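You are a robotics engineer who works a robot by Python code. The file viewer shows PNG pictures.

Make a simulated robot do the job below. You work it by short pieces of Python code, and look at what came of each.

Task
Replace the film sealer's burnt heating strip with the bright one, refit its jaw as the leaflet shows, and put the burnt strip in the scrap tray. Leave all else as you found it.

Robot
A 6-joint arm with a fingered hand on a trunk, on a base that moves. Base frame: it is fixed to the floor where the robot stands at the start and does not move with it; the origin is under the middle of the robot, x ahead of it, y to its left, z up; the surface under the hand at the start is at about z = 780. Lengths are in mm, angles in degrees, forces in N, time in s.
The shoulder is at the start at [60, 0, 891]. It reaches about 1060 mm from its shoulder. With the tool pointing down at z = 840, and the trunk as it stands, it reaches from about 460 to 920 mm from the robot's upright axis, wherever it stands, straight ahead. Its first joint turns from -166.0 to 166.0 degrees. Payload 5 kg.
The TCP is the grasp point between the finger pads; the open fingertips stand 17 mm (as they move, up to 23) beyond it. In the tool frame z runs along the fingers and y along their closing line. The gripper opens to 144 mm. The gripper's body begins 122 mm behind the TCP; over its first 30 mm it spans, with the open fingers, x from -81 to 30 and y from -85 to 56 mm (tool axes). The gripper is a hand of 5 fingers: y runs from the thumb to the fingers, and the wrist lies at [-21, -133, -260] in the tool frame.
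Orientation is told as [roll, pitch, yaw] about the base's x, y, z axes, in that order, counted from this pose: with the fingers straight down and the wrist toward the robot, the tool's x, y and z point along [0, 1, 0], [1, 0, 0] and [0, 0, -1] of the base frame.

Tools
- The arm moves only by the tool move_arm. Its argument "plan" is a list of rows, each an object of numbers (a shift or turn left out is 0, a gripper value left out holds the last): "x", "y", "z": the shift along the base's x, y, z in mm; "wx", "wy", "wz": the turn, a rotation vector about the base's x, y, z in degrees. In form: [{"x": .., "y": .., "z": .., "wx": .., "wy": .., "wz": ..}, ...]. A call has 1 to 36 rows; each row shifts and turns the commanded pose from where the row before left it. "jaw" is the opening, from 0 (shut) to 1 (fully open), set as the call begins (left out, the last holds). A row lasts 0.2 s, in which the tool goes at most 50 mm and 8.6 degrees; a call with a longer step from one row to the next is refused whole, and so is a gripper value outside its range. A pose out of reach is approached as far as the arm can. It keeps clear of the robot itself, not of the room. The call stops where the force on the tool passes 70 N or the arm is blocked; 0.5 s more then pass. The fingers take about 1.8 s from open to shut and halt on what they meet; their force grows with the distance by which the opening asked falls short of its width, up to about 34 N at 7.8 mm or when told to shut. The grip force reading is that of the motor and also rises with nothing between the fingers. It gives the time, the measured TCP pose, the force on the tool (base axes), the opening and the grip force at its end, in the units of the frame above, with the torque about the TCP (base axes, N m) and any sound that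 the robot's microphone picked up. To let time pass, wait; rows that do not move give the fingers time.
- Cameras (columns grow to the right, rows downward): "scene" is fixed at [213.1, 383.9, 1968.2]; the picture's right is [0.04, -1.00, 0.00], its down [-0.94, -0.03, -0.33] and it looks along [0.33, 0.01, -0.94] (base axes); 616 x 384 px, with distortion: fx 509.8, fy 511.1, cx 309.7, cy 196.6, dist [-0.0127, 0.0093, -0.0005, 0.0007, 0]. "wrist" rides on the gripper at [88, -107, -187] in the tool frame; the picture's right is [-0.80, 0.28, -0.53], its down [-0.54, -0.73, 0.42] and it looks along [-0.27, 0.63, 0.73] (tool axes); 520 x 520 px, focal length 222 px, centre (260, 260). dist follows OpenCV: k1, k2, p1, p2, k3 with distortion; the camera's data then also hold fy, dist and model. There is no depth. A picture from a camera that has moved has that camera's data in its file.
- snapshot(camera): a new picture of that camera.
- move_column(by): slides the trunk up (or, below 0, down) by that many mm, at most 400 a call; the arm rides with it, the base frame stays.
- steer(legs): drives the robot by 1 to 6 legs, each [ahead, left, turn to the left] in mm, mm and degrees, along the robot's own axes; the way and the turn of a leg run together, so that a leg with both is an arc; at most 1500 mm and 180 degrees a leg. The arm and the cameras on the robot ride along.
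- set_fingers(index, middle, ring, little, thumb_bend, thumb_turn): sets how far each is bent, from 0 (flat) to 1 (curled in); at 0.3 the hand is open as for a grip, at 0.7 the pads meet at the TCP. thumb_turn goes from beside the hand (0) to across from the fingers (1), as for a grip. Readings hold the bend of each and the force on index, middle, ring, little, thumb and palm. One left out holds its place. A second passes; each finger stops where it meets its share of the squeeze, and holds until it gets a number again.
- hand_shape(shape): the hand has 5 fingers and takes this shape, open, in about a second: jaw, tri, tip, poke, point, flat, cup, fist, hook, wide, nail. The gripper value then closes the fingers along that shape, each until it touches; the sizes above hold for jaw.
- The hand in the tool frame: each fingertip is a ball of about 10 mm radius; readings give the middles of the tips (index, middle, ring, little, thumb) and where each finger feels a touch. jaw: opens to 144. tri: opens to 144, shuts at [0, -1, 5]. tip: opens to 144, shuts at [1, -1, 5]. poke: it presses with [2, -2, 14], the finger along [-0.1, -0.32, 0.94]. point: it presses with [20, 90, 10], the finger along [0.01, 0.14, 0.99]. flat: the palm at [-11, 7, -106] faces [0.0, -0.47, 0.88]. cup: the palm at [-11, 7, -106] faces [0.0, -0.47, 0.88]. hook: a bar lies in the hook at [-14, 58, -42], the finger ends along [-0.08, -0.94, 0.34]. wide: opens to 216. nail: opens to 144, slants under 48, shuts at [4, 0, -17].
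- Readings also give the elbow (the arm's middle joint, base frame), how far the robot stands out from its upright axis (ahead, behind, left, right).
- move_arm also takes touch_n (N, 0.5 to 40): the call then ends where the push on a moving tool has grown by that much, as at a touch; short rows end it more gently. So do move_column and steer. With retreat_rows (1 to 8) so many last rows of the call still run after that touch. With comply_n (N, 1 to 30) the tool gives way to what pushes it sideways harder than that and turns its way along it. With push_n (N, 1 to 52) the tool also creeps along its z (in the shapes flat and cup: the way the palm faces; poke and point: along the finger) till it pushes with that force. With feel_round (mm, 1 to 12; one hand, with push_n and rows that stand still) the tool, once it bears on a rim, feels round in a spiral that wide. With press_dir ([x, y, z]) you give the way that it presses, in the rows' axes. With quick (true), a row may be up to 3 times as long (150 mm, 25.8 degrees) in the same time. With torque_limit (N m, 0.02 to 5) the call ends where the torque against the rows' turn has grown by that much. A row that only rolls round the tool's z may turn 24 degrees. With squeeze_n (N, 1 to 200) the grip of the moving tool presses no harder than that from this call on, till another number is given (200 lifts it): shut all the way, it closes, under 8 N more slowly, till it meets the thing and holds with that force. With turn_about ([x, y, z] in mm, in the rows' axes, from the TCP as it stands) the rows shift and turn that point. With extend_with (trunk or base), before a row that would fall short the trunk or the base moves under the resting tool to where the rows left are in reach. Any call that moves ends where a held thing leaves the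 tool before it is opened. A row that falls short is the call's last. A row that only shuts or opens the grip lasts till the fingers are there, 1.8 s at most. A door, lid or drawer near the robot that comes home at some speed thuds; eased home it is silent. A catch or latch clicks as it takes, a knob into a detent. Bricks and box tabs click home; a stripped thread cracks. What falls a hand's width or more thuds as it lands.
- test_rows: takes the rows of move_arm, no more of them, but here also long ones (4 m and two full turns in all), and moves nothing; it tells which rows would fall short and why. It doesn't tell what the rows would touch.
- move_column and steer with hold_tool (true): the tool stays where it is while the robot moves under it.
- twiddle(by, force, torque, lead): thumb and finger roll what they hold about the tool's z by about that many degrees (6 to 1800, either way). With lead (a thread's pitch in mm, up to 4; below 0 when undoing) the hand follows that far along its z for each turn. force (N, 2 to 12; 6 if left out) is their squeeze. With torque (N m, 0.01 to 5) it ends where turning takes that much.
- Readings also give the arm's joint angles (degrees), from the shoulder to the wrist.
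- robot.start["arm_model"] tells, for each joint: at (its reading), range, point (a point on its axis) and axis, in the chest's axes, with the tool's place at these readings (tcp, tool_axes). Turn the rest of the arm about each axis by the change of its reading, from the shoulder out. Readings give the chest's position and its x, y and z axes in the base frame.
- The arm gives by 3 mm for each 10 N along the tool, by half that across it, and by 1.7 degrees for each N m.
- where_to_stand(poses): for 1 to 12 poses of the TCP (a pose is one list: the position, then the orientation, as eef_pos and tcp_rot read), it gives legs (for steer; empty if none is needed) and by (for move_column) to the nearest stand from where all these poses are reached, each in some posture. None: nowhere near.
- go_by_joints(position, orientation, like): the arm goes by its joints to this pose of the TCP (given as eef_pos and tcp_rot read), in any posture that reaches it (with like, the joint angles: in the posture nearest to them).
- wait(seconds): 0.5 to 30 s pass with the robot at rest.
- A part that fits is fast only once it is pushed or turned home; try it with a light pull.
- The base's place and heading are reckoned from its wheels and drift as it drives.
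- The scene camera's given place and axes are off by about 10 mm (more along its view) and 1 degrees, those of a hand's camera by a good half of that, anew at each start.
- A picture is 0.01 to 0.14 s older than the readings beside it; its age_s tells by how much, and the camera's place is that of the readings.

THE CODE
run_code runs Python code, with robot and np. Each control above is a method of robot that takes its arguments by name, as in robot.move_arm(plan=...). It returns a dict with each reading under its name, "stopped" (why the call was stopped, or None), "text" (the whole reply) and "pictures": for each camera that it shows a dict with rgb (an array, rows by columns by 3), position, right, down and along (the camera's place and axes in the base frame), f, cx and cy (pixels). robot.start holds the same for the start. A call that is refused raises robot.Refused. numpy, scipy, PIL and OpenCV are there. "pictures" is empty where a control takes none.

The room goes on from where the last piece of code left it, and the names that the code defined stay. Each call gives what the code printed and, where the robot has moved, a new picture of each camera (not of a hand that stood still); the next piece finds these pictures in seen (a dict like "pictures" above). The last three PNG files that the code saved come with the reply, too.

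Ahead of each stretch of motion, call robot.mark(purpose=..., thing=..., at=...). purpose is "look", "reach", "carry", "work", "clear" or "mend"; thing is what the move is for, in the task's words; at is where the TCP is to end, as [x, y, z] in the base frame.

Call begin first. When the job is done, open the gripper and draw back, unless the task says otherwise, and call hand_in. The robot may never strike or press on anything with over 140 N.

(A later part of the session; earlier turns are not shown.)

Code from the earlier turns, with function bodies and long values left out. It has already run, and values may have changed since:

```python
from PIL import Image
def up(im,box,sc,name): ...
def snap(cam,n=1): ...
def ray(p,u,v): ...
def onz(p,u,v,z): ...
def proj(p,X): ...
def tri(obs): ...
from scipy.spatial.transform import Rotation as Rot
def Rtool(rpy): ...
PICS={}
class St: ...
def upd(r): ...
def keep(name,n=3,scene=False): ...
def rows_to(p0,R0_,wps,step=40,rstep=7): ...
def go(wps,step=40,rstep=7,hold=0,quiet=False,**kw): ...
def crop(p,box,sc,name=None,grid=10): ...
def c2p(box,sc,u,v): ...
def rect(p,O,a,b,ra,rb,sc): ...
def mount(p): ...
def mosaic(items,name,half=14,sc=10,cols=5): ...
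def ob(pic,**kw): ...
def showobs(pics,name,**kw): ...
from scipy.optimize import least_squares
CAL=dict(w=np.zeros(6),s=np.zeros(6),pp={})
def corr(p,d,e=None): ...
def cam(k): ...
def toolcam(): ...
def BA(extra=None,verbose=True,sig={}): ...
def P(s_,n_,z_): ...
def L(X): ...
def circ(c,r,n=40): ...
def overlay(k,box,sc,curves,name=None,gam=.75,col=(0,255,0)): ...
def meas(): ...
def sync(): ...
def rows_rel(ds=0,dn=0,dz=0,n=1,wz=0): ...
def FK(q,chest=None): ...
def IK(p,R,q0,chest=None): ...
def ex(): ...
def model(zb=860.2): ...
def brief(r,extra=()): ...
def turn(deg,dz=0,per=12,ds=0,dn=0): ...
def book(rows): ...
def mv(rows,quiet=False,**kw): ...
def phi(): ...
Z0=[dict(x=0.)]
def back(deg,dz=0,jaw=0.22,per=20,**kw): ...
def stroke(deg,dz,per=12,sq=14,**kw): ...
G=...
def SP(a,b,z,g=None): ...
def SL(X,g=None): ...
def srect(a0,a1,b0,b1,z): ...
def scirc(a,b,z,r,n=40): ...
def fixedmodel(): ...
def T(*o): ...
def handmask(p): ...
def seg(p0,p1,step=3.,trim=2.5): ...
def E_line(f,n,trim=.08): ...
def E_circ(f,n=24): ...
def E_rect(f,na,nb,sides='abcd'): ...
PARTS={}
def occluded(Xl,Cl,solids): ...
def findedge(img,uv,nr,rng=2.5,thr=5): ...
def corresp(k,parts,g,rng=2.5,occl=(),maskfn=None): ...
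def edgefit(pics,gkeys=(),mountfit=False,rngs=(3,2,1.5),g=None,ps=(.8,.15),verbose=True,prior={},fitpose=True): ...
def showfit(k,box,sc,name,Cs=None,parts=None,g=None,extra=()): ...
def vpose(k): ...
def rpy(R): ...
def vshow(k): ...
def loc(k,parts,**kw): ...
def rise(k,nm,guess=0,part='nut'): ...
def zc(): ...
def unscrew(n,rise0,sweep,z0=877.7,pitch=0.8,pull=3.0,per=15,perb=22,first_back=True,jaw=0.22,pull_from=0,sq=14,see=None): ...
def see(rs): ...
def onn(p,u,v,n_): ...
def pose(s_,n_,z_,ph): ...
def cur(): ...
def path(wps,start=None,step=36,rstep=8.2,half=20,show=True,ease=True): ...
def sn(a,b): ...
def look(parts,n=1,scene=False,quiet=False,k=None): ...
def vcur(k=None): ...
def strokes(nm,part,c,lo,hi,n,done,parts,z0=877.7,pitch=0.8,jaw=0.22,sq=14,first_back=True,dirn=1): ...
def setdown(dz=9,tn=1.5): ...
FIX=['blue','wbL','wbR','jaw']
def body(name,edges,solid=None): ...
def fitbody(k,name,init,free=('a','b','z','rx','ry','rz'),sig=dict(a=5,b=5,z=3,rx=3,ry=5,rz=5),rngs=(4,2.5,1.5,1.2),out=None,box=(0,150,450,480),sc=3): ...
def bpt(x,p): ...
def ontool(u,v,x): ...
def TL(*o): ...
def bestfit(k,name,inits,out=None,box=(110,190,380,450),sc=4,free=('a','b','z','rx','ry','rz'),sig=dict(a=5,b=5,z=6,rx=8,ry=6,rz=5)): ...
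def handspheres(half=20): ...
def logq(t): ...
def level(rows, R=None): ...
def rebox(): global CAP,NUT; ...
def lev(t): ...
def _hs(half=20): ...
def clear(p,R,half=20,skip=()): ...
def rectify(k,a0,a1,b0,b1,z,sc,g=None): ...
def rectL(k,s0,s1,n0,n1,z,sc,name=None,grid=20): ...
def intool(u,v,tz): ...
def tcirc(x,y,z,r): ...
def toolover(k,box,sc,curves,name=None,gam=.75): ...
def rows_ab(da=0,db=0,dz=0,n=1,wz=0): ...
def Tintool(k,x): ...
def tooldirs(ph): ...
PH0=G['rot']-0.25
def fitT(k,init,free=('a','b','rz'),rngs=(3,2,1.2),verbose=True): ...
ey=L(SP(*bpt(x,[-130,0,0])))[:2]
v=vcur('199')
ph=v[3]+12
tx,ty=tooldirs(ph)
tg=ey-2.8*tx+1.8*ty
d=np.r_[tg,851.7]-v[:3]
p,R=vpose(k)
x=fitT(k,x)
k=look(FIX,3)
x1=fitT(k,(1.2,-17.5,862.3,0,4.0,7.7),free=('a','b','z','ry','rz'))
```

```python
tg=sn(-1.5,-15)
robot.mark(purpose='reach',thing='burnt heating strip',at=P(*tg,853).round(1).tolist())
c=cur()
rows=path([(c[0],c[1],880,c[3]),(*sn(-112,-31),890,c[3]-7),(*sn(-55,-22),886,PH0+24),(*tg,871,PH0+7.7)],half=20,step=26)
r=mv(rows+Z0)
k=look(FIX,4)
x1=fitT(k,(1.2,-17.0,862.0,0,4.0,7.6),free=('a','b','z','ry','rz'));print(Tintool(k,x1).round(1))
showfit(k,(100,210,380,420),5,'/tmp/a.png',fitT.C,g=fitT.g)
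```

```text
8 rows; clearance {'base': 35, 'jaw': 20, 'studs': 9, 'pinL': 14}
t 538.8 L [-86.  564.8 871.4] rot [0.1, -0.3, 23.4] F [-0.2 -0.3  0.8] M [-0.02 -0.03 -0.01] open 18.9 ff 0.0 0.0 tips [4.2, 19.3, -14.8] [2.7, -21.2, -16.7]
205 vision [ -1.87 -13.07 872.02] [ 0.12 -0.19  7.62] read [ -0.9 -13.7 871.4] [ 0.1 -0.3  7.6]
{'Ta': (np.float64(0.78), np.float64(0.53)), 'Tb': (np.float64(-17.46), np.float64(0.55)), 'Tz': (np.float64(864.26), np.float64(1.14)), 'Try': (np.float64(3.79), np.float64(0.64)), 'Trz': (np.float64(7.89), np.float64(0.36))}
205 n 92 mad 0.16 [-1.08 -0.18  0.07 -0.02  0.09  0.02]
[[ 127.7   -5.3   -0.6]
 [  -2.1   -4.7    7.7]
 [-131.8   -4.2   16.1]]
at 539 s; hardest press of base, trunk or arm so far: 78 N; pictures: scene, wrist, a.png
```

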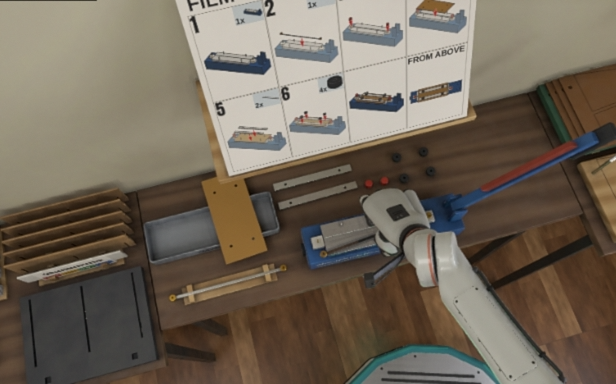

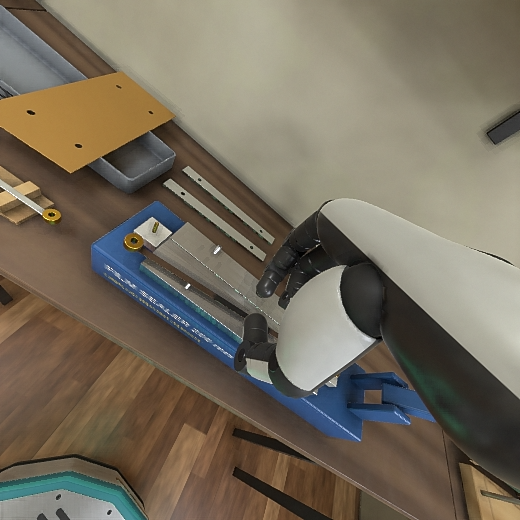

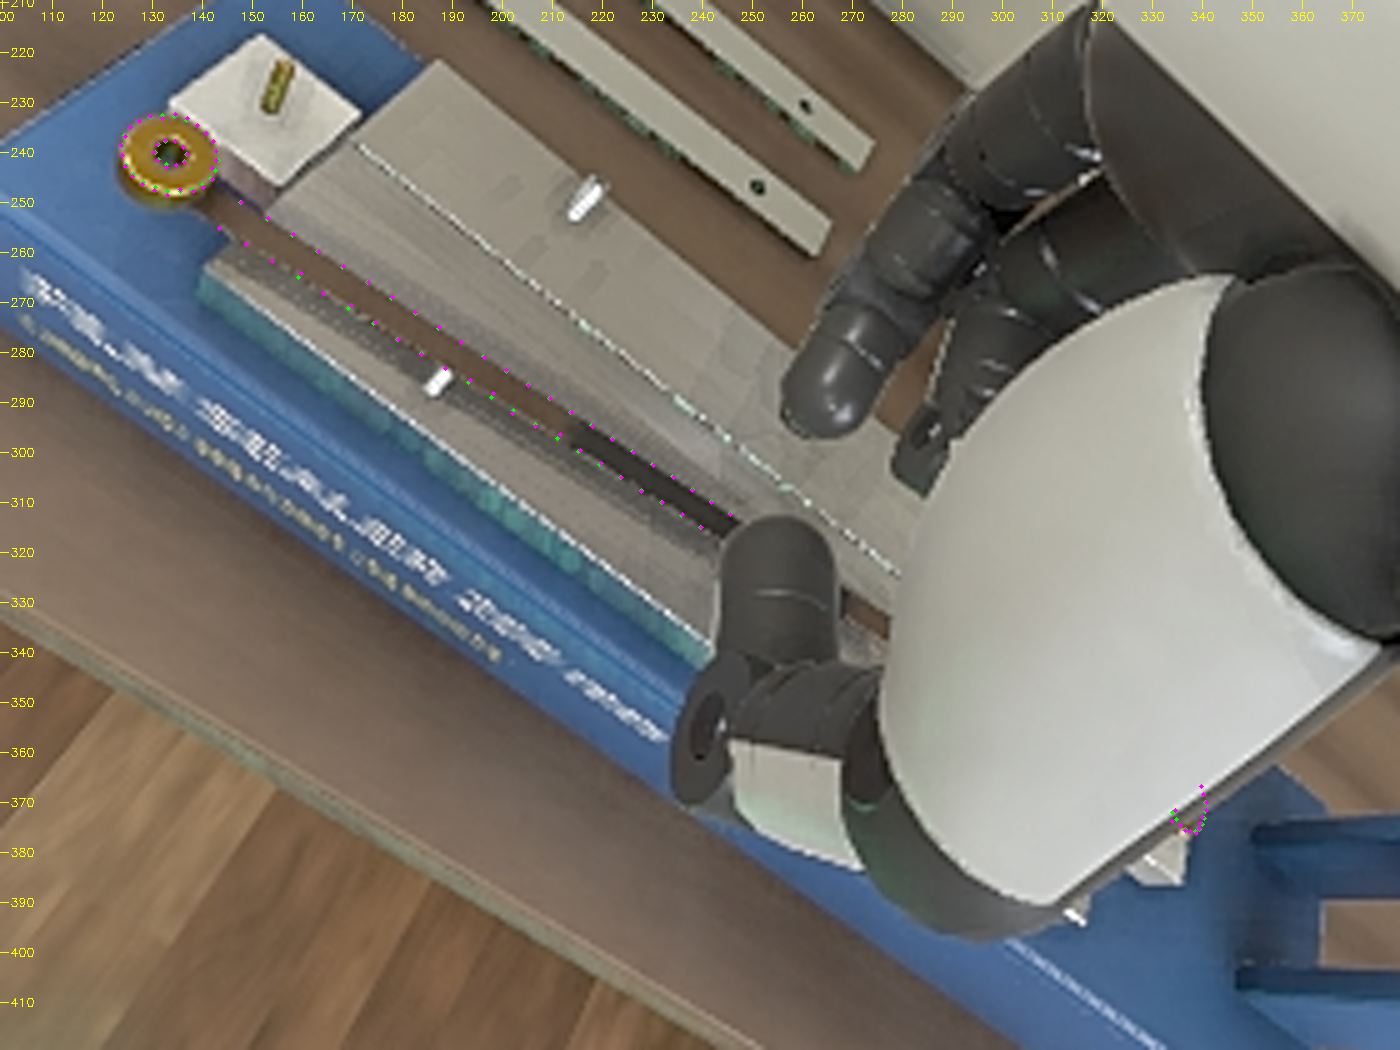

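```python
PARTS['T1']=(PARTS['T'][0][:4],PARTS['T'][1])
def scoreT(k,x,part='T1'):
    g=dict(G)
    for q,v_ in zip(('a','b','z','rx','ry','rz'),x): g['T'+q]=v_
    return g
def fitpivot(k,ry,rz,piv=(129.6,0,853.6)):
    def mkx(p):
        R=Rot.from_euler('xyz',[0,p[0],p[1]],degrees=True);return np.r_[np.array(piv)+[p[2],0,0]-R.apply([130,0,0]),0,p[0],p[1]]
    p=np.array([ry,rz,0.])
    for rng in (2,1.5,1.2):
        C=corresp(k,['T1'],scoreT(k,mkx(p)),rng);pc=cam(k)
        def f(p):
            g=scoreT(k,mkx(p));d=np.concatenate([((proj(pc,SP(*fn(g)[0].T,g)[ok])-e)*nr).sum(1) for fn,ok,e,nr,q in C])/.35
            return np.r_[np.sign(d)*np.sqrt(np.log1p(d*d))*.6,p[2]/.6]
        o=least_squares(f,p);p=o.x
    print(p.round(2),np.sqrt(np.diag(np.linalg.inv(o.jac.T@o.jac))).round(2));return mkx(p)
x2=fitpivot('205',3.9,7.7);print(x2.round(2),Tintool('205',x2).round(1))
print('at stud',bpt(x2,[-72,0,0]).round(1))
```

```text
[ 4.49  7.9  -0.38] [0.57 0.3  0.35]
[ 8.5000e-01 -1.7810e+01  8.6377e+02  0.0000e+00  4.4900e+00  7.9000e+00] [[ 127.5   -5.7   -1.7]
 [  -2.1   -5.1    8.2]
 [-131.7   -4.5   18.1]]
at stud [-70.2 -27.7 869.4]
at 539 s; hardest press of base, trunk or arm so far: 78 N; pictures: none, as the robot has not moved
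```

```python
v=vcur('205');tx,ty=tooldirs(v[3]);d=-4.1*tx-2.9*ty
r=mv(rows_rel(d[0],d[1],-6,1)+rows_rel(0,0,854.0-v[2]+6,3),touch_n=1.8)
k=look(FIX,4)
x2=fitpivot(k,4.1,7.8);print(x2.round(2),Tintool(k,x2).round(1))
toolover(k,(235,280,285,335),14,[],'/tmp/b.png');
```

```text
t 540.1 L [-81.9 560.6 853.2] rot [0.0, -0.3, 23.4] F [-0.5  0.6  0. ] M [-0.04  0.02  0.02] open 18.9 ff 0.1 0.0 tips [4.2, 19.3, -14.8] [3.5, -20.6, -18.1]
206 vision [  3.75 -16.01 853.26] [ 0.12 -0.12  7.72] read [  3.3 -17.8 853.2] [ 0.  -0.3  7.6]
[ 4.68  8.01 -0.12] [0.44 0.26 0.38]
[  1.17 -18.05 864.21   0.     4.68   8.01] [[ 132.4   -2.3  -21.3]
 [   2.8   -1.6  -10.9]
 [-126.7   -1.    -0.6]]
at 540 s; hardest press of base, trunk or arm so far: 78 N; pictures: scene, wrist, b.png
```

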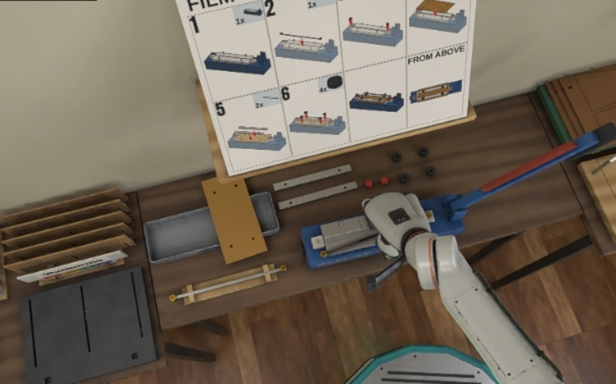

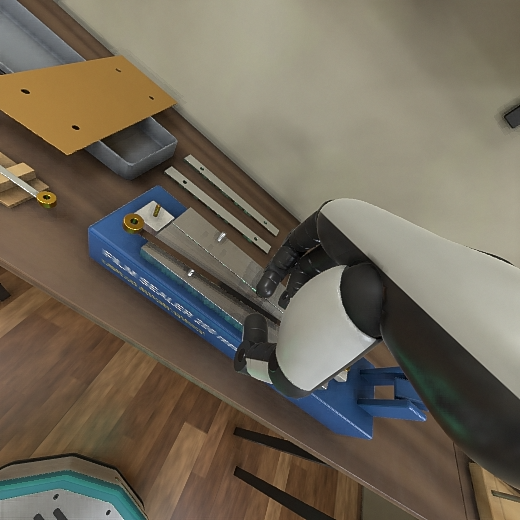

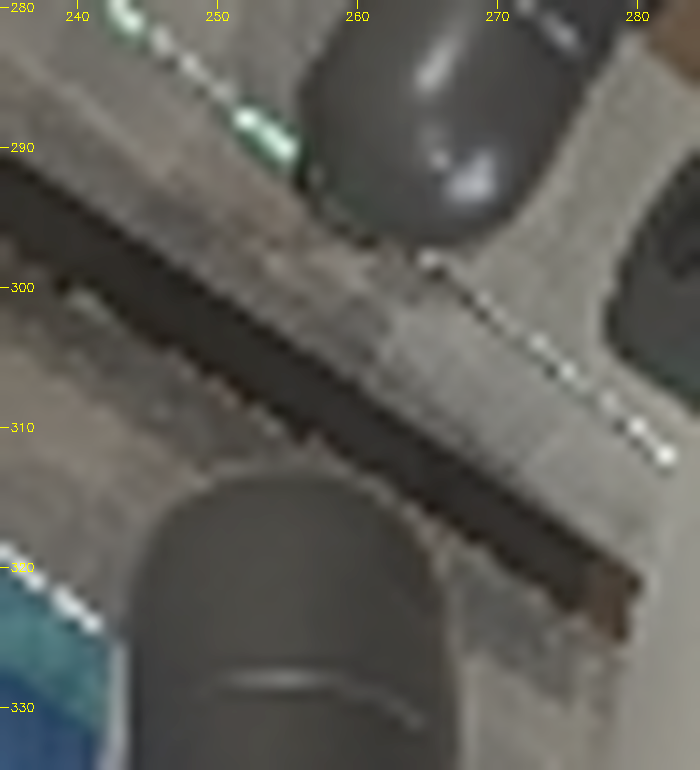

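```python
robot.mark(purpose='work',thing='burnt heating strip',at=P(*sn(3,-16),885).round(1).tolist())
r=mv(Z0*9,jaw=0,squeeze_n=6)
k=look(FIX,4)
x2=fitpivot(k,4.3,7.9);print(x2.round(2),Tintool(k,x2).round(1))
toolover(k,(235,280,285,335),14,[],'/tmp/b.png');
showfit(k,(100,200,380,420),5,'/tmp/a.png',parts=['T1'],g=scoreT(k,x2))
```

```text
t 542.7 L [-80.6 562.2 854.4] rot [0.0, -0.3, 23.4] F [0.1 0.1 1. ] M [-0.04 -0.02 -0.05] open 0.0 ff 3.1 3.2 tips [6.1, 6.8, -16.3] [2.7, -11.5, -19.3]
   + touch [[6.1, -1.1, -11.5], None, None, None, [3.3, -5.6, -13.4]]
207 vision [  3.65 -15.98 854.05] [ 0.07 -0.16  7.71] read [  4.6 -16.1 854.4] [ 0.  -0.3  7.6]
[ 3.63  8.04 -0.62] [0.44 0.25 0.41]
[ 5.1000e-01 -1.8140e+01  8.6183e+02  0.0000e+00  3.6300e+00  8.0400e+00] [[ 133.2   -2.4  -15.9]
 [   3.4   -1.7   -7.8]
 [-126.3   -1.     0.3]]
at 543 s; hardest press of base, trunk or arm so far: 78 N; pictures: scene, wrist, b.png, a.png
```

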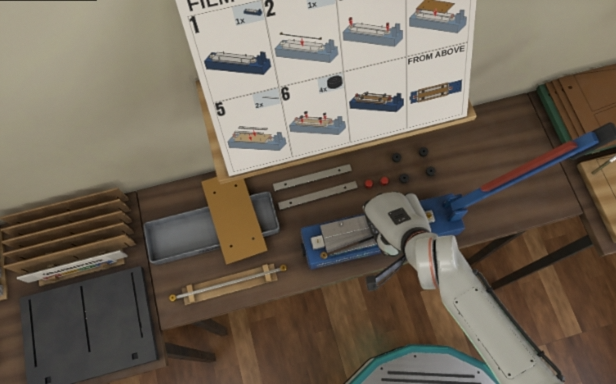

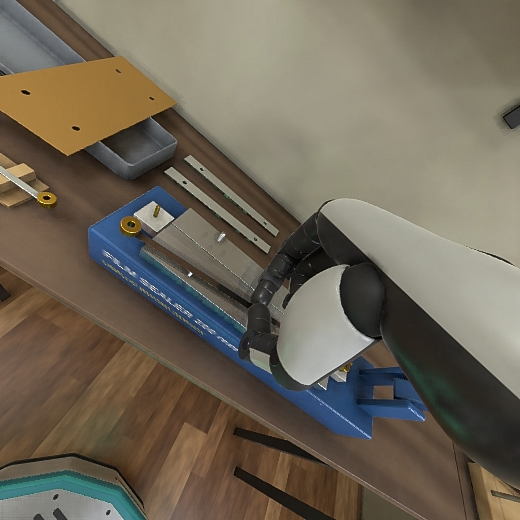

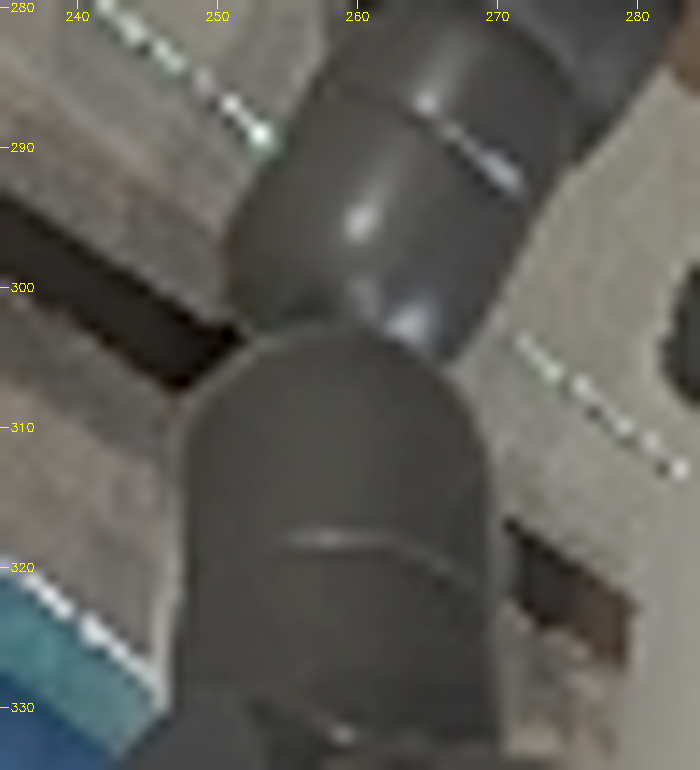

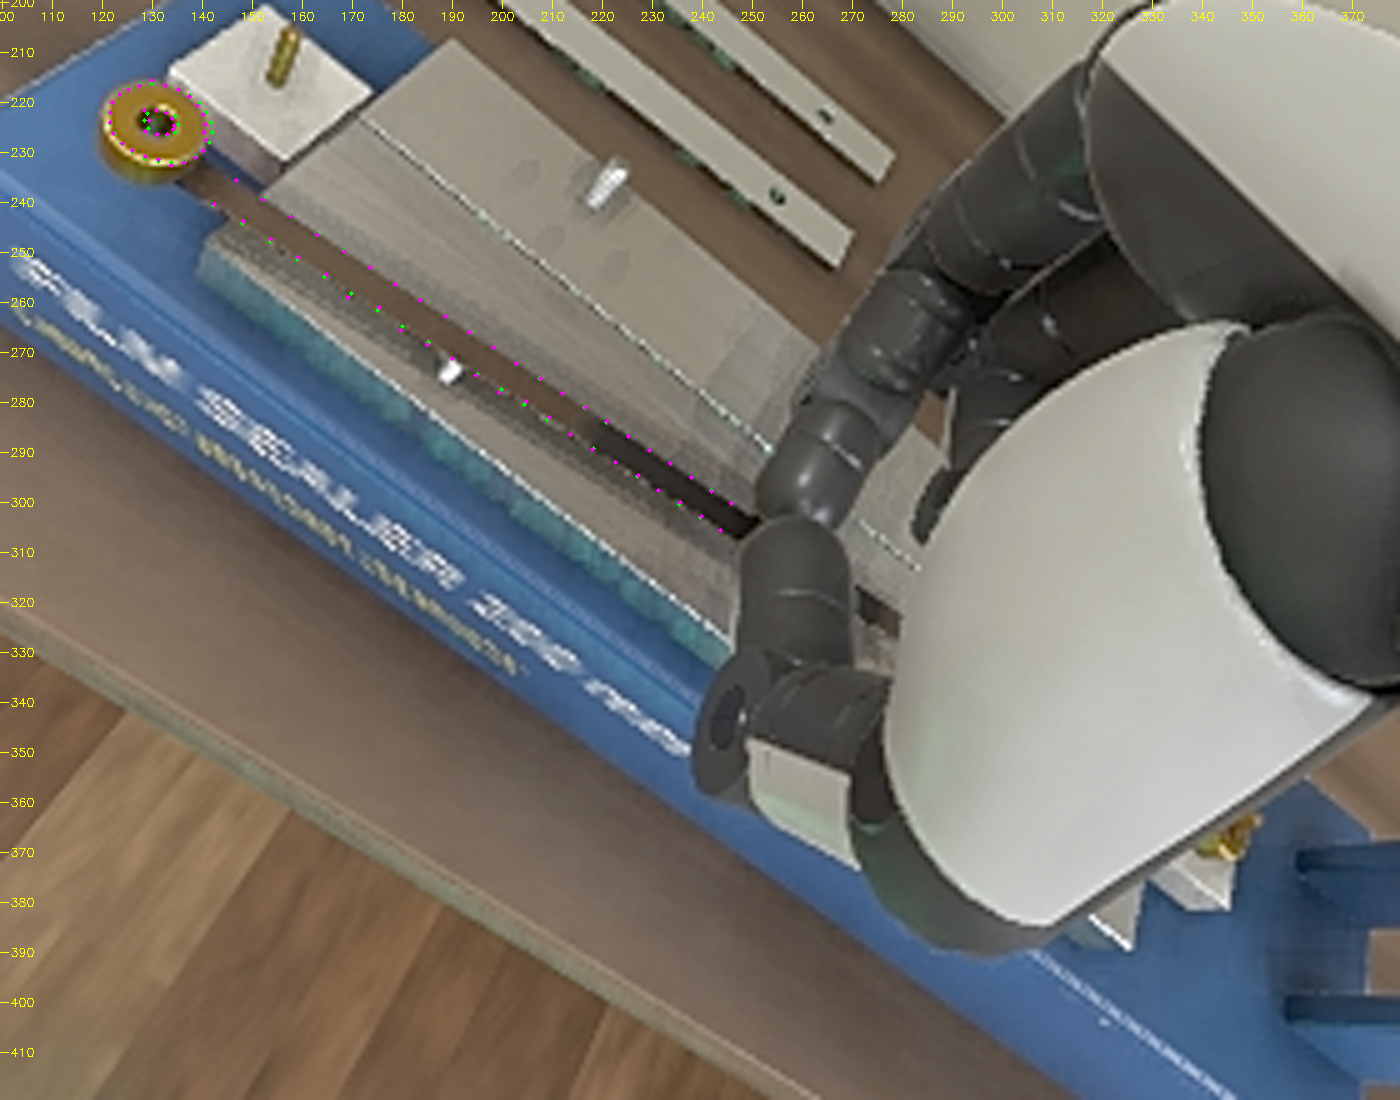

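```python
G['rbT']=1.0
body('T',[E_circ(lambda g:(-g['eyA'],0,g['eyH'],g['eyR']),32),E_circ(lambda g:(-g['eyA'],0,g['eyH'],g['hoR']),12),
          E_line(lambda g:((-120,-g['rbW'],0),(120,-g['rbW'],0)),48,.01),E_line(lambda g:((-120,g['rbW'],g['rbT']),(120,g['rbW'],g['rbT'])),48,.01)])
def Tcurves(x):
    t=np.linspace(0,2*np.pi,40);out=[]
    for a in(-130,130):
        for z,r_ in((8,7),(0,7),(8,2.3)): out.append(SP(*bpt(x,np.c_[a+r_*np.cos(t),r_*np.sin(t),np.full(40,z)]).T))
    for b,z in((-3,0),(3,1)): out.append(SP(*bpt(x,np.array([[-123,b,z],[123,b,z]])).T))
    return out
keep('207b',10);CAL['pp']['207b']=CAL['pp']['207'].copy();PICS['207b']['shape']='nail'
for rx in (0,10,20):
    x3=fitbody('207b','T',(0.5,-17.8,862.3,rx,3.9,7.8),sig=dict(a=1,b=2,z=1,rx=15,ry=1,rz=1),rngs=(2,1.5,1.2))
a=overlay('207b',(112,200,172,255),12,Tcurves(x3));b=overlay('206',(112,200,172,255),12,[])
Image.fromarray(np.hstack([a,b])).save('/tmp/a.png')
```

```text
{'Ta': (np.float64(0.18), np.float64(0.39)), 'Tb': (np.float64(-18.11), np.float64(0.52)), 'Tz': (np.float64(862.09), np.float64(0.9)), 'Trx': (np.float64(-2.23), np.float64(1.44)), 'Try': (np.float64(3.52), np.float64(0.7)), 'Trz': (np.float64(8.24), np.float64(0.47))}
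207b n 88 mad 0.24 [ 0.35 -0.61  0.21  0.02  0.06 -0.02]
{'Ta': (np.float64(0.43), np.float64(0.35)), 'Tb': (np.float64(-18.49), np.float64(0.52)), 'Tz': (np.float64(862.47), np.float64(0.89)), 'Trx': (np.float64(2.68), np.float64(1.48)), 'Try': (np.float64(4.46), np.float64(0.64)), 'Trz': (np.float64(8.66), np.float64(0.44))}
207b n 88 mad 0.16 [ 0.35 -0.61  0.21  0.02  0.06 -0.02]
{'Ta': (np.float64(0.43), np.float64(0.35)), 'Tb': (np.float64(-18.51), np.float64(0.53)), 'Tz': (np.float64(862.45), np.float64(0.89)), 'Trx': (np.float64(2.87), np.float64(1.48)), 'Try': (np.float64(4.43), np.float64(0.64)), 'Trz': (np.float64(8.62), np.float64(0.44))}
207b n 88 mad 0.18 [ 0.35 -0.61  0.21  0.02  0.06 -0.02]
at 543 s; hardest press of base, trunk or arm so far: 78 N; pictures: a.png
```

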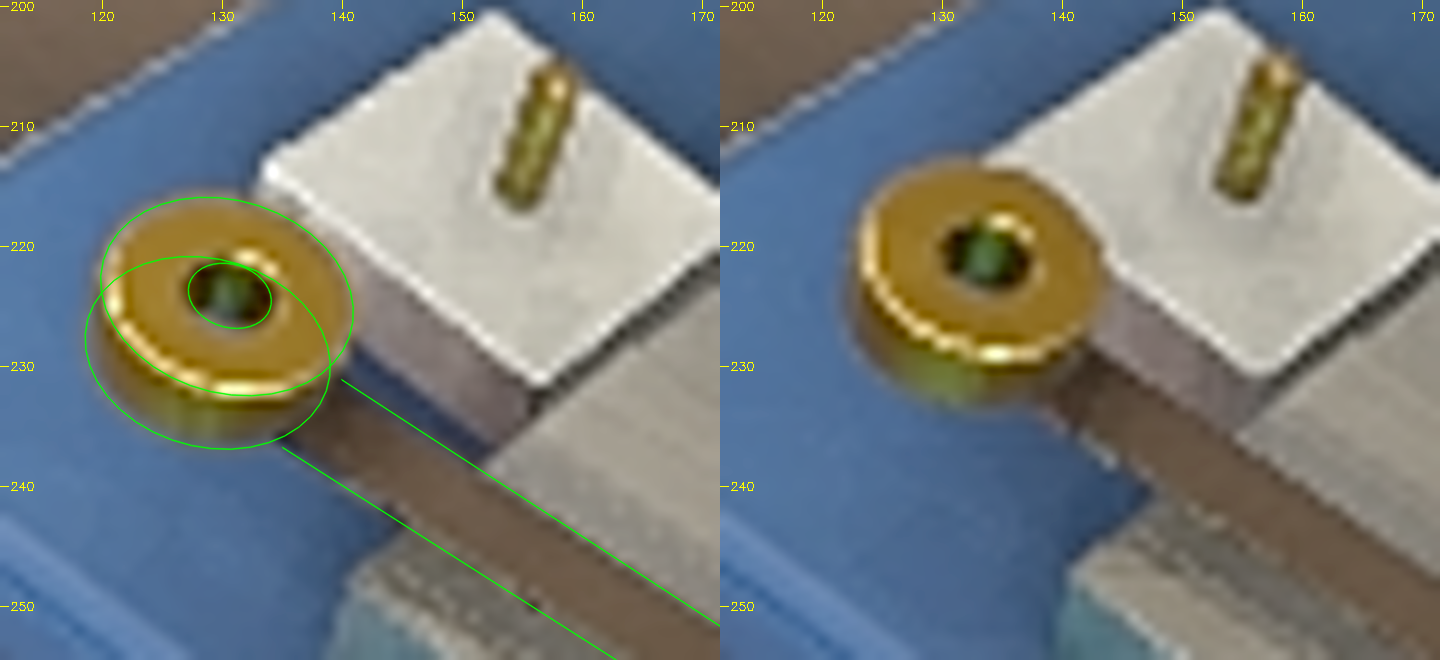

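```python
r=mv(rows_rel(0,0,8,4),touch_n=4)
k=look(FIX,5,True)
best=None
for ry in (2,4.3,6):
    xx=fitbody(k,'T',(0.5,-18.3,870.3,2,ry,8.3),sig=dict(a=1,b=2,z=1.5,rx=15,ry=2,rz=1),rngs=(4,2,1.5,1.2))
a=overlay(k,(100,190,380,400),5,Tcurves(xx),'/tmp/a.png')
```

```text
t 544.0 L [-83.7 561.7 862.5] rot [0.0, -0.3, 23.4] F [ 0.3  0.1 -0.1] M [-0.    0.02 -0.01] open 0.0 ff 0.0 0.0 tips [5.9, 4.8, -15.9] [3.1, -11.1, -19.1]
208 vision [  2.41 -15.2  861.83] [ 0.1  -0.05  7.75] read [  1.5 -16.8 862.5] [ 0.  -0.3  7.6]
{'Ta': (np.float64(1.32), np.float64(0.47)), 'Tb': (np.float64(-19.01), np.float64(0.72)), 'Tz': (np.float64(869.2), np.float64(1.28)), 'Trx': (np.float64(11.57), np.float64(2.35)), 'Try': (np.float64(1.91), np.float64(0.97)), 'Trz': (np.float64(7.24), np.float64(0.59))}
208 n 63 mad 0.44 [-0.26  0.53 -0.01  0.03  0.09 -0.  ]
{'Ta': (np.float64(0.19), np.float64(0.49)), 'Tb': (np.float64(-19.66), np.float64(0.71)), 'Tz': (np.float64(869.99), np.float64(1.27)), 'Trx': (np.float64(-4.33), np.float64(2.04)), 'Try': (np.float64(4.06), np.float64(1.05)), 'Trz': (np.float64(8.43), np.float64(0.66))}
208 n 60 mad 0.52 [-0.26  0.53 -0.01  0.03  0.09 -0.  ]
{'Ta': (np.float64(0.45), np.float64(0.51)), 'Tb': (np.float64(-19.87), np.float64(0.71)), 'Tz': (np.float64(869.77), np.float64(1.27)), 'Trx': (np.float64(-19.05), np.float64(1.99)), 'Try': (np.float64(5.26), np.float64(1.1)), 'Trz': (np.float64(8.37), np.float64(0.68))}
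208 n 54 mad 0.47 [-0.26  0.53 -0.01  0.03  0.09 -0.  ]
at 544 s; hardest press of base, trunk or arm so far: 78 N; pictures: scene, wrist, a.png
```

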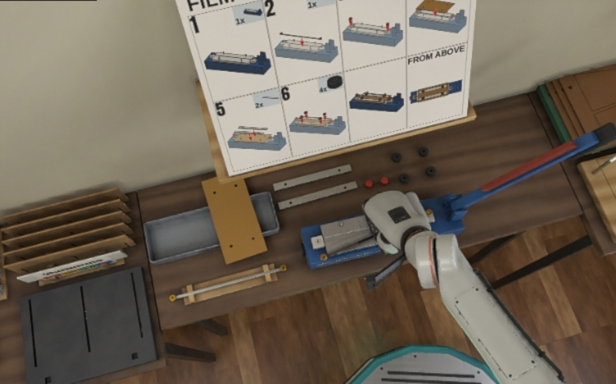

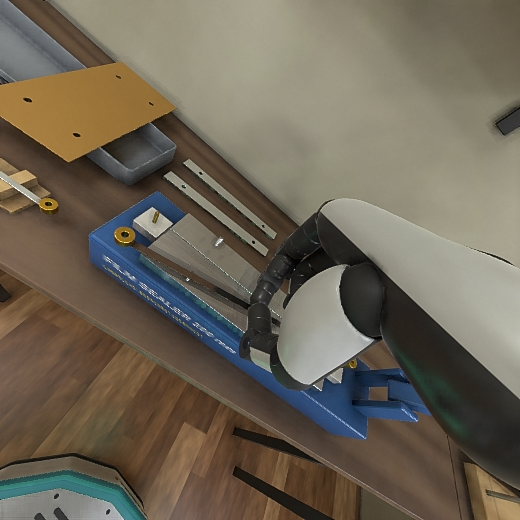

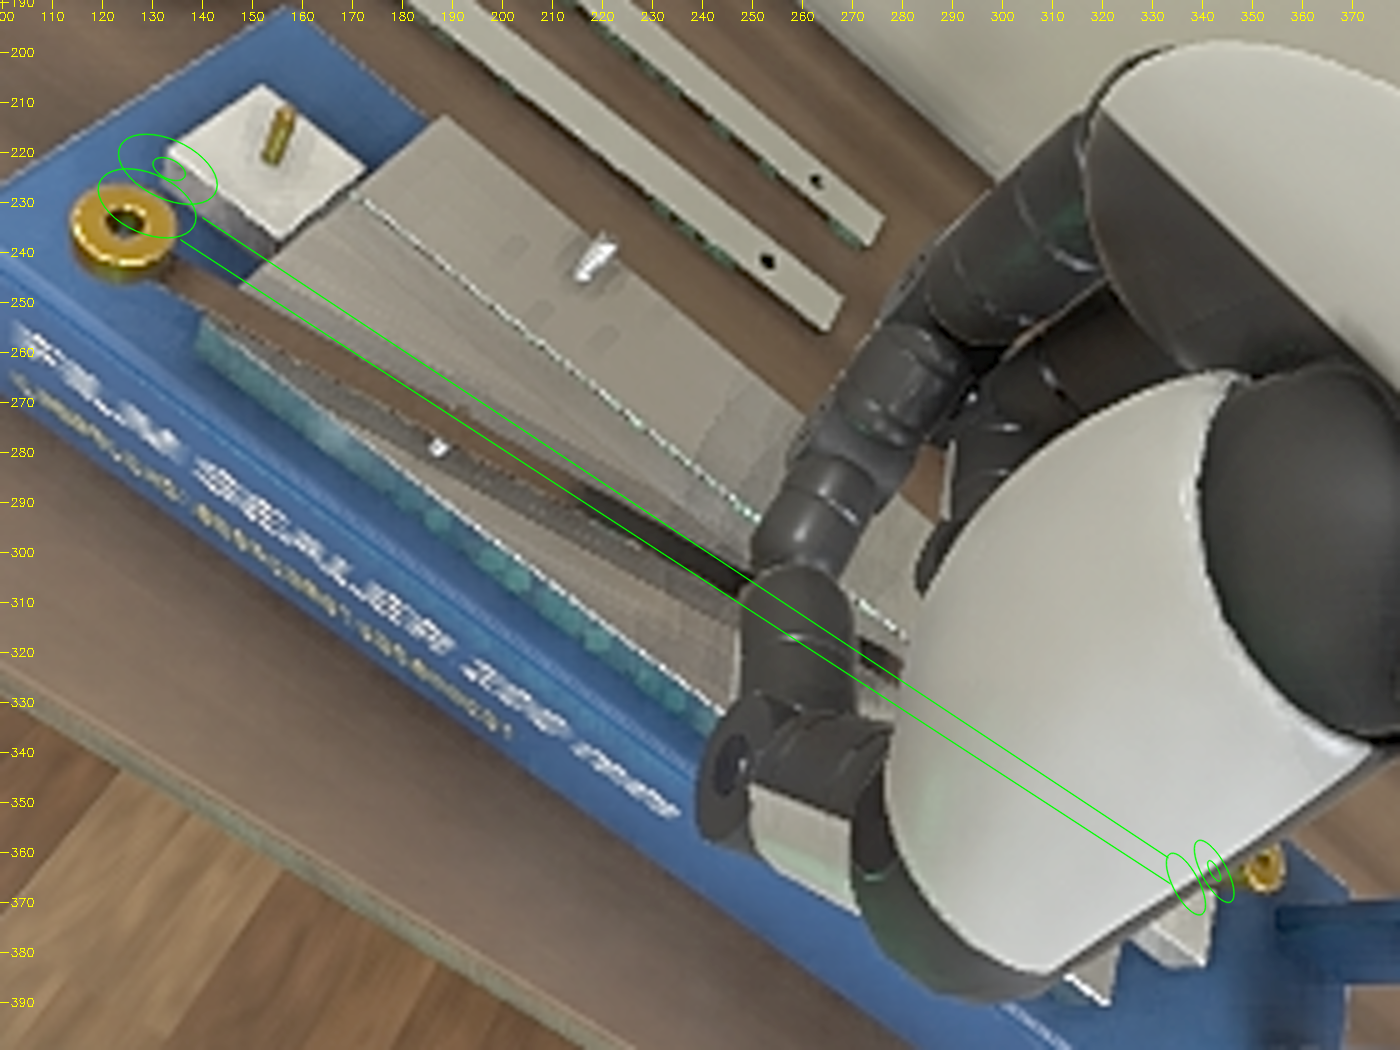

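```python
body('T',[E_circ(lambda g:(-g['eyA'],0,g['eyH'],g['eyR']),32),E_circ(lambda g:(-g['eyA'],0,g['eyH'],g['hoR']),12),
          E_line(lambda g:((-120,-g['rbW'],0),(120,-g['rbW'],0)),48,.01),E_line(lambda g:((-120,g['rbW'],g['rbT']),(120,g['rbW'],g['rbT'])),48,.01)])
def solveT(k,pts,x0,sig=(1.5,3,2,3,10,10)):
    pc=cam(k);x0=np.array(x0,float)
    def f(x):
        return np.r_[np.concatenate([proj(pc,SP(*bpt(x,q)))[0]-uv for q,uv in pts])/.4,(x-x0)/sig]
    o=least_squares(f,x0);print(o.x.round(2),o.fun.round(1));return o.x
xx=solveT('208',[((-130,0,8),(124.3,234.0)),((130,0,8),(352.6,363.0))],(0.5,-18,870,0,0,9),sig=(2,3,1,2,10,10))
print(Tintool('208',xx).round(1));print([bpt(xx,q).round(1) for q in([-130,0,0],[-70,0,0],[130,0,0])])
a=overlay('208',(100,190,380,400),5,Tcurves(xx)+[SP(130,0,868)[None],SP(-70,-27,867)[None]],'/tmp/a.png')
keep('208b',10);CAL['pp']['208b']=CAL['pp']['208'].copy();PICS['208b']['shape']='nail'
crop(PICS['208b'],(320,340,380,395),16,'/tmp/b.png',5)
rectL('S208',-260,100,500,640,865,4,'/tmp/c.png');
```

```text
[-1.0300e+00 -2.0210e+01  8.7017e+02  1.0000e-01 -1.2900e+00  9.0200e+00] [ 0.1  0.1 -0.  -0.  -0.8 -0.7  0.2  0.1 -0.1  0. ]
[[ 134.    -7.4   -5.2]
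 [   4.1   -4.5   -8.3]
 [-125.8   -1.6  -11.5]]
[array([-129.4,  -40.6,  867.3]), array([-70.1, -31.2, 868.6]), array([1.273e+02, 2.000e-01, 8.731e+02])]
at 544 s; hardest press of base, trunk or arm so far: 78 N; pictures: a.png, b.png, c.png
```

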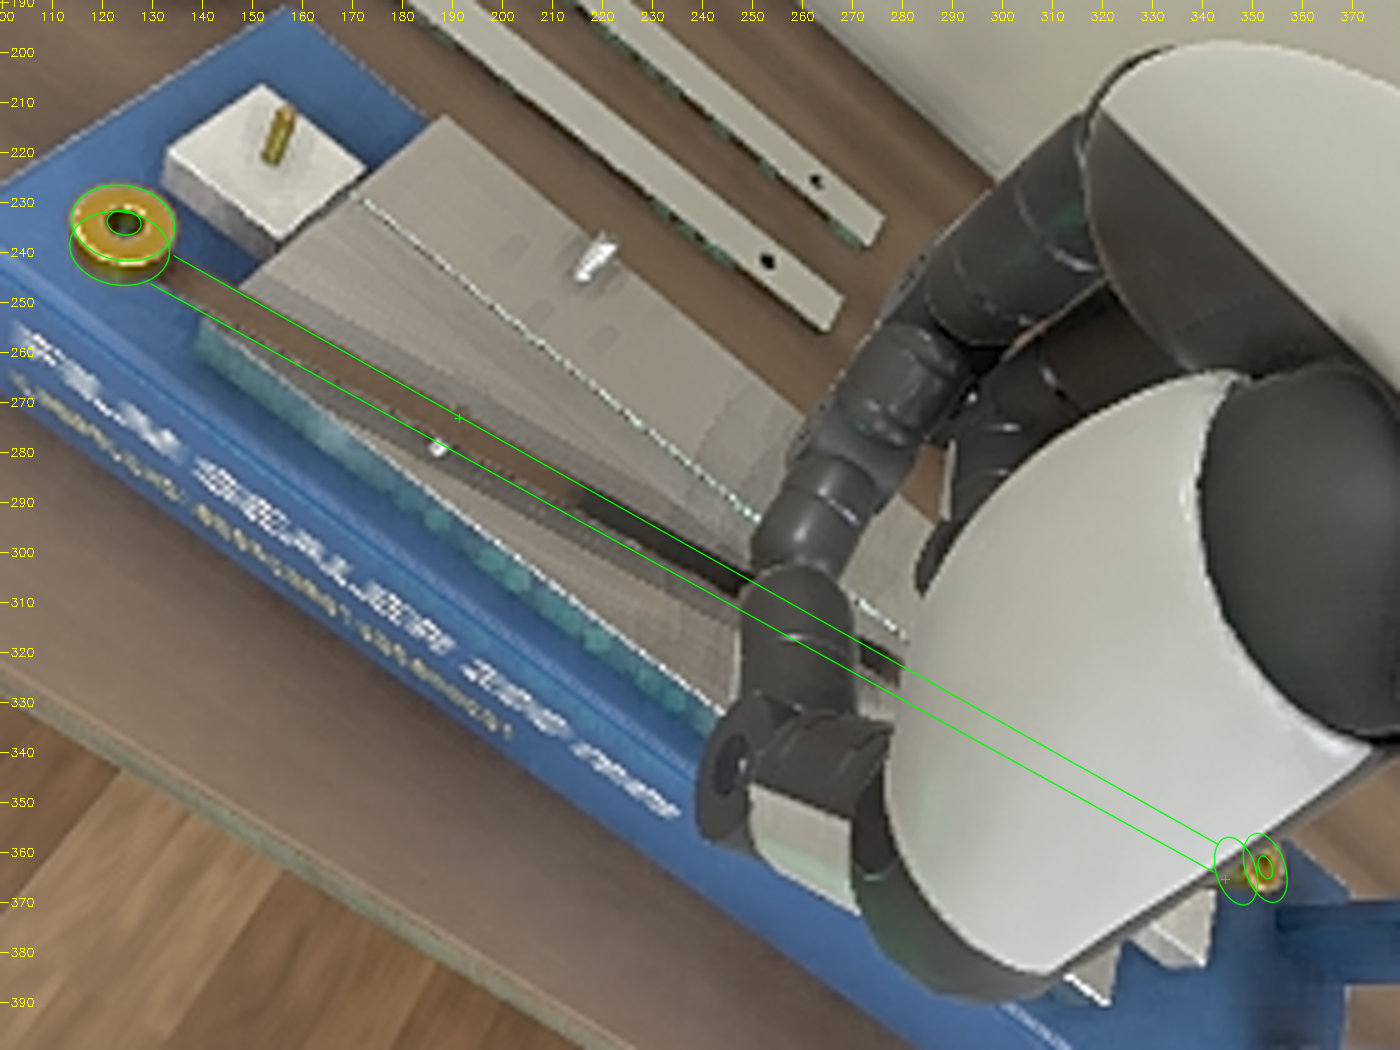

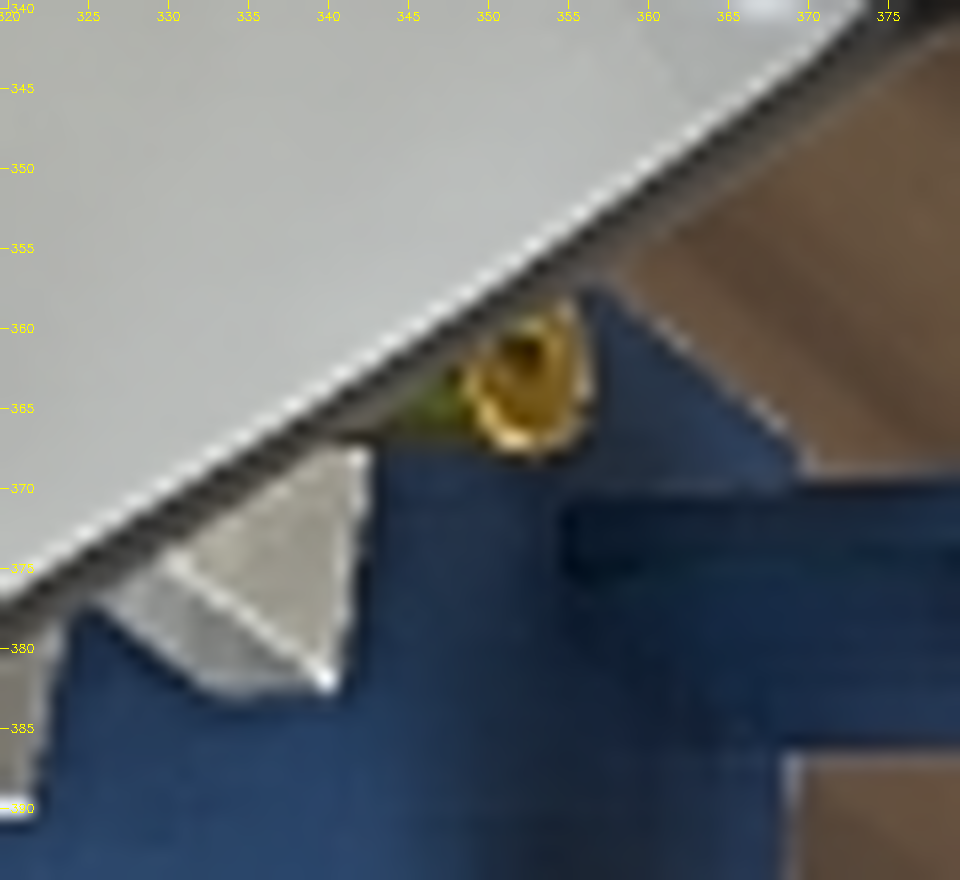

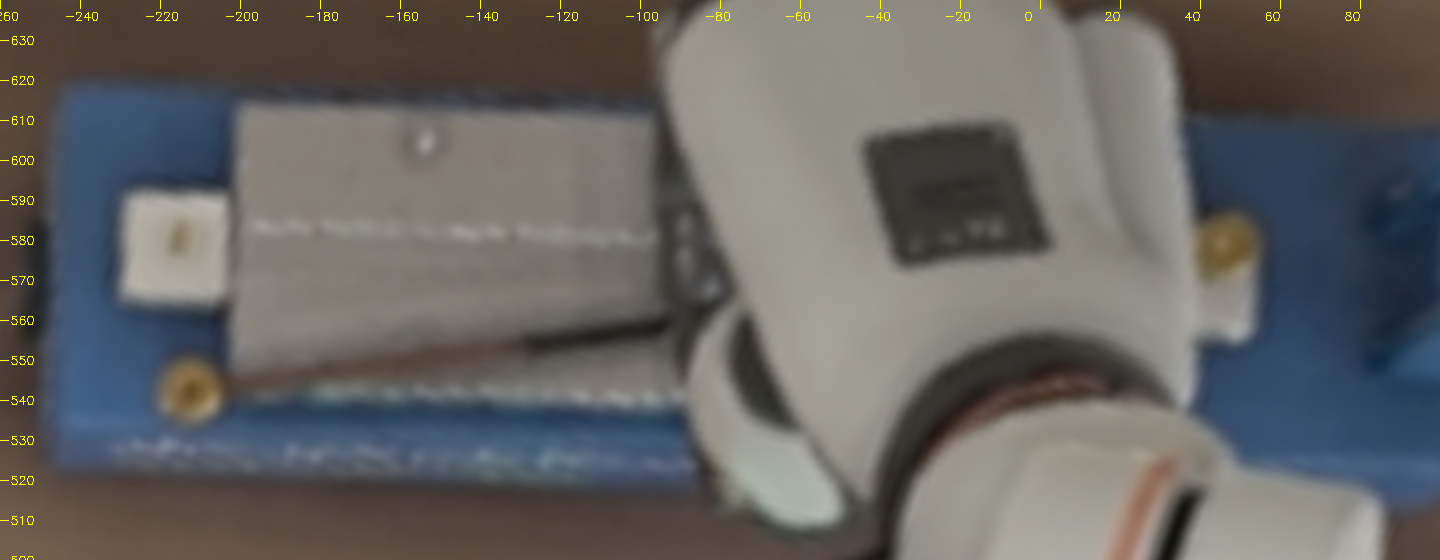

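```python
r=mv(rows_rel(0,0,8,4))
k=look(FIX,5,True)
Image.fromarray(np.vstack([crop(PICS['208'],(90,200,390,400),4),crop(PICS[k],(90,200,390,400),4)])).save('/tmp/a.png')
print(r['text'])
```

```text
t 545.2 L [-81.6 561.1 869.2] rot [0.0, -0.4, 23.4] F [ 0.5 -0.5 -0.3] M [0.   0.   0.03] open 0.0 ff 0.0 0.1 tips [5.9, 4.8, -15.9] [2.7, -11.0, -18.1]
209 vision [  2.99 -15.98 870.07] [ 0.02 -0.18  7.71] read [  3.6 -17.2 869.2] [ 0.  -0.4  7.6]
t: 545.2
eef_pos: [510.6, 246.6, 869.2]
tcp_rot: [0.0, -0.4, 23.4]
wrist_force: [-0.3, -0.6, -0.3]
moment: [0.0, 0.0, 0.03]
opening: 0.0
finger_force: 4.7
shape: nail
bend: [0.76, 0.99, 1.0, 1.0, 0.56, 1.0]
finger forces: [0.0, 0.1, 0.1, 0.0, 0.1, 0.0]
fingertips: [[5.9, 4.8, -15.9], [-12.7, -4.9, -79.8], [-36.7, -7.6, -89.2], [-51.9, -8.6, -97.1], [2.7, -11.0, -18.1]]
joint angles: [-27.4, -9.3, 0.0, 121.1, -13.8, 36.0, -2.2]
elbow: [43.5, -9.7, 1246.2]
joints allow a turn about the tool's z of: [220.0, 0.0]
trunk travel left (down, up): [-300.0, 290.0]
robot x, y, heading: [3.4, 0.0, 0.1]
stands out: [580.0, 319.0, 319.0, 319.0]
chest position: [1.9, 0.7, 889.9]
chest axes: [[1.0, -0.0011, -0.0004], [0.0011, 1.0, -0.0008], [0.0004, 0.0008, 1.0]]
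hardest press of base, trunk or arm so far: 78 N
stops so far: 1
at 545 s; hardest press of base, trunk or arm so far: 78 N; pictures: scene, wrist, a.png
```

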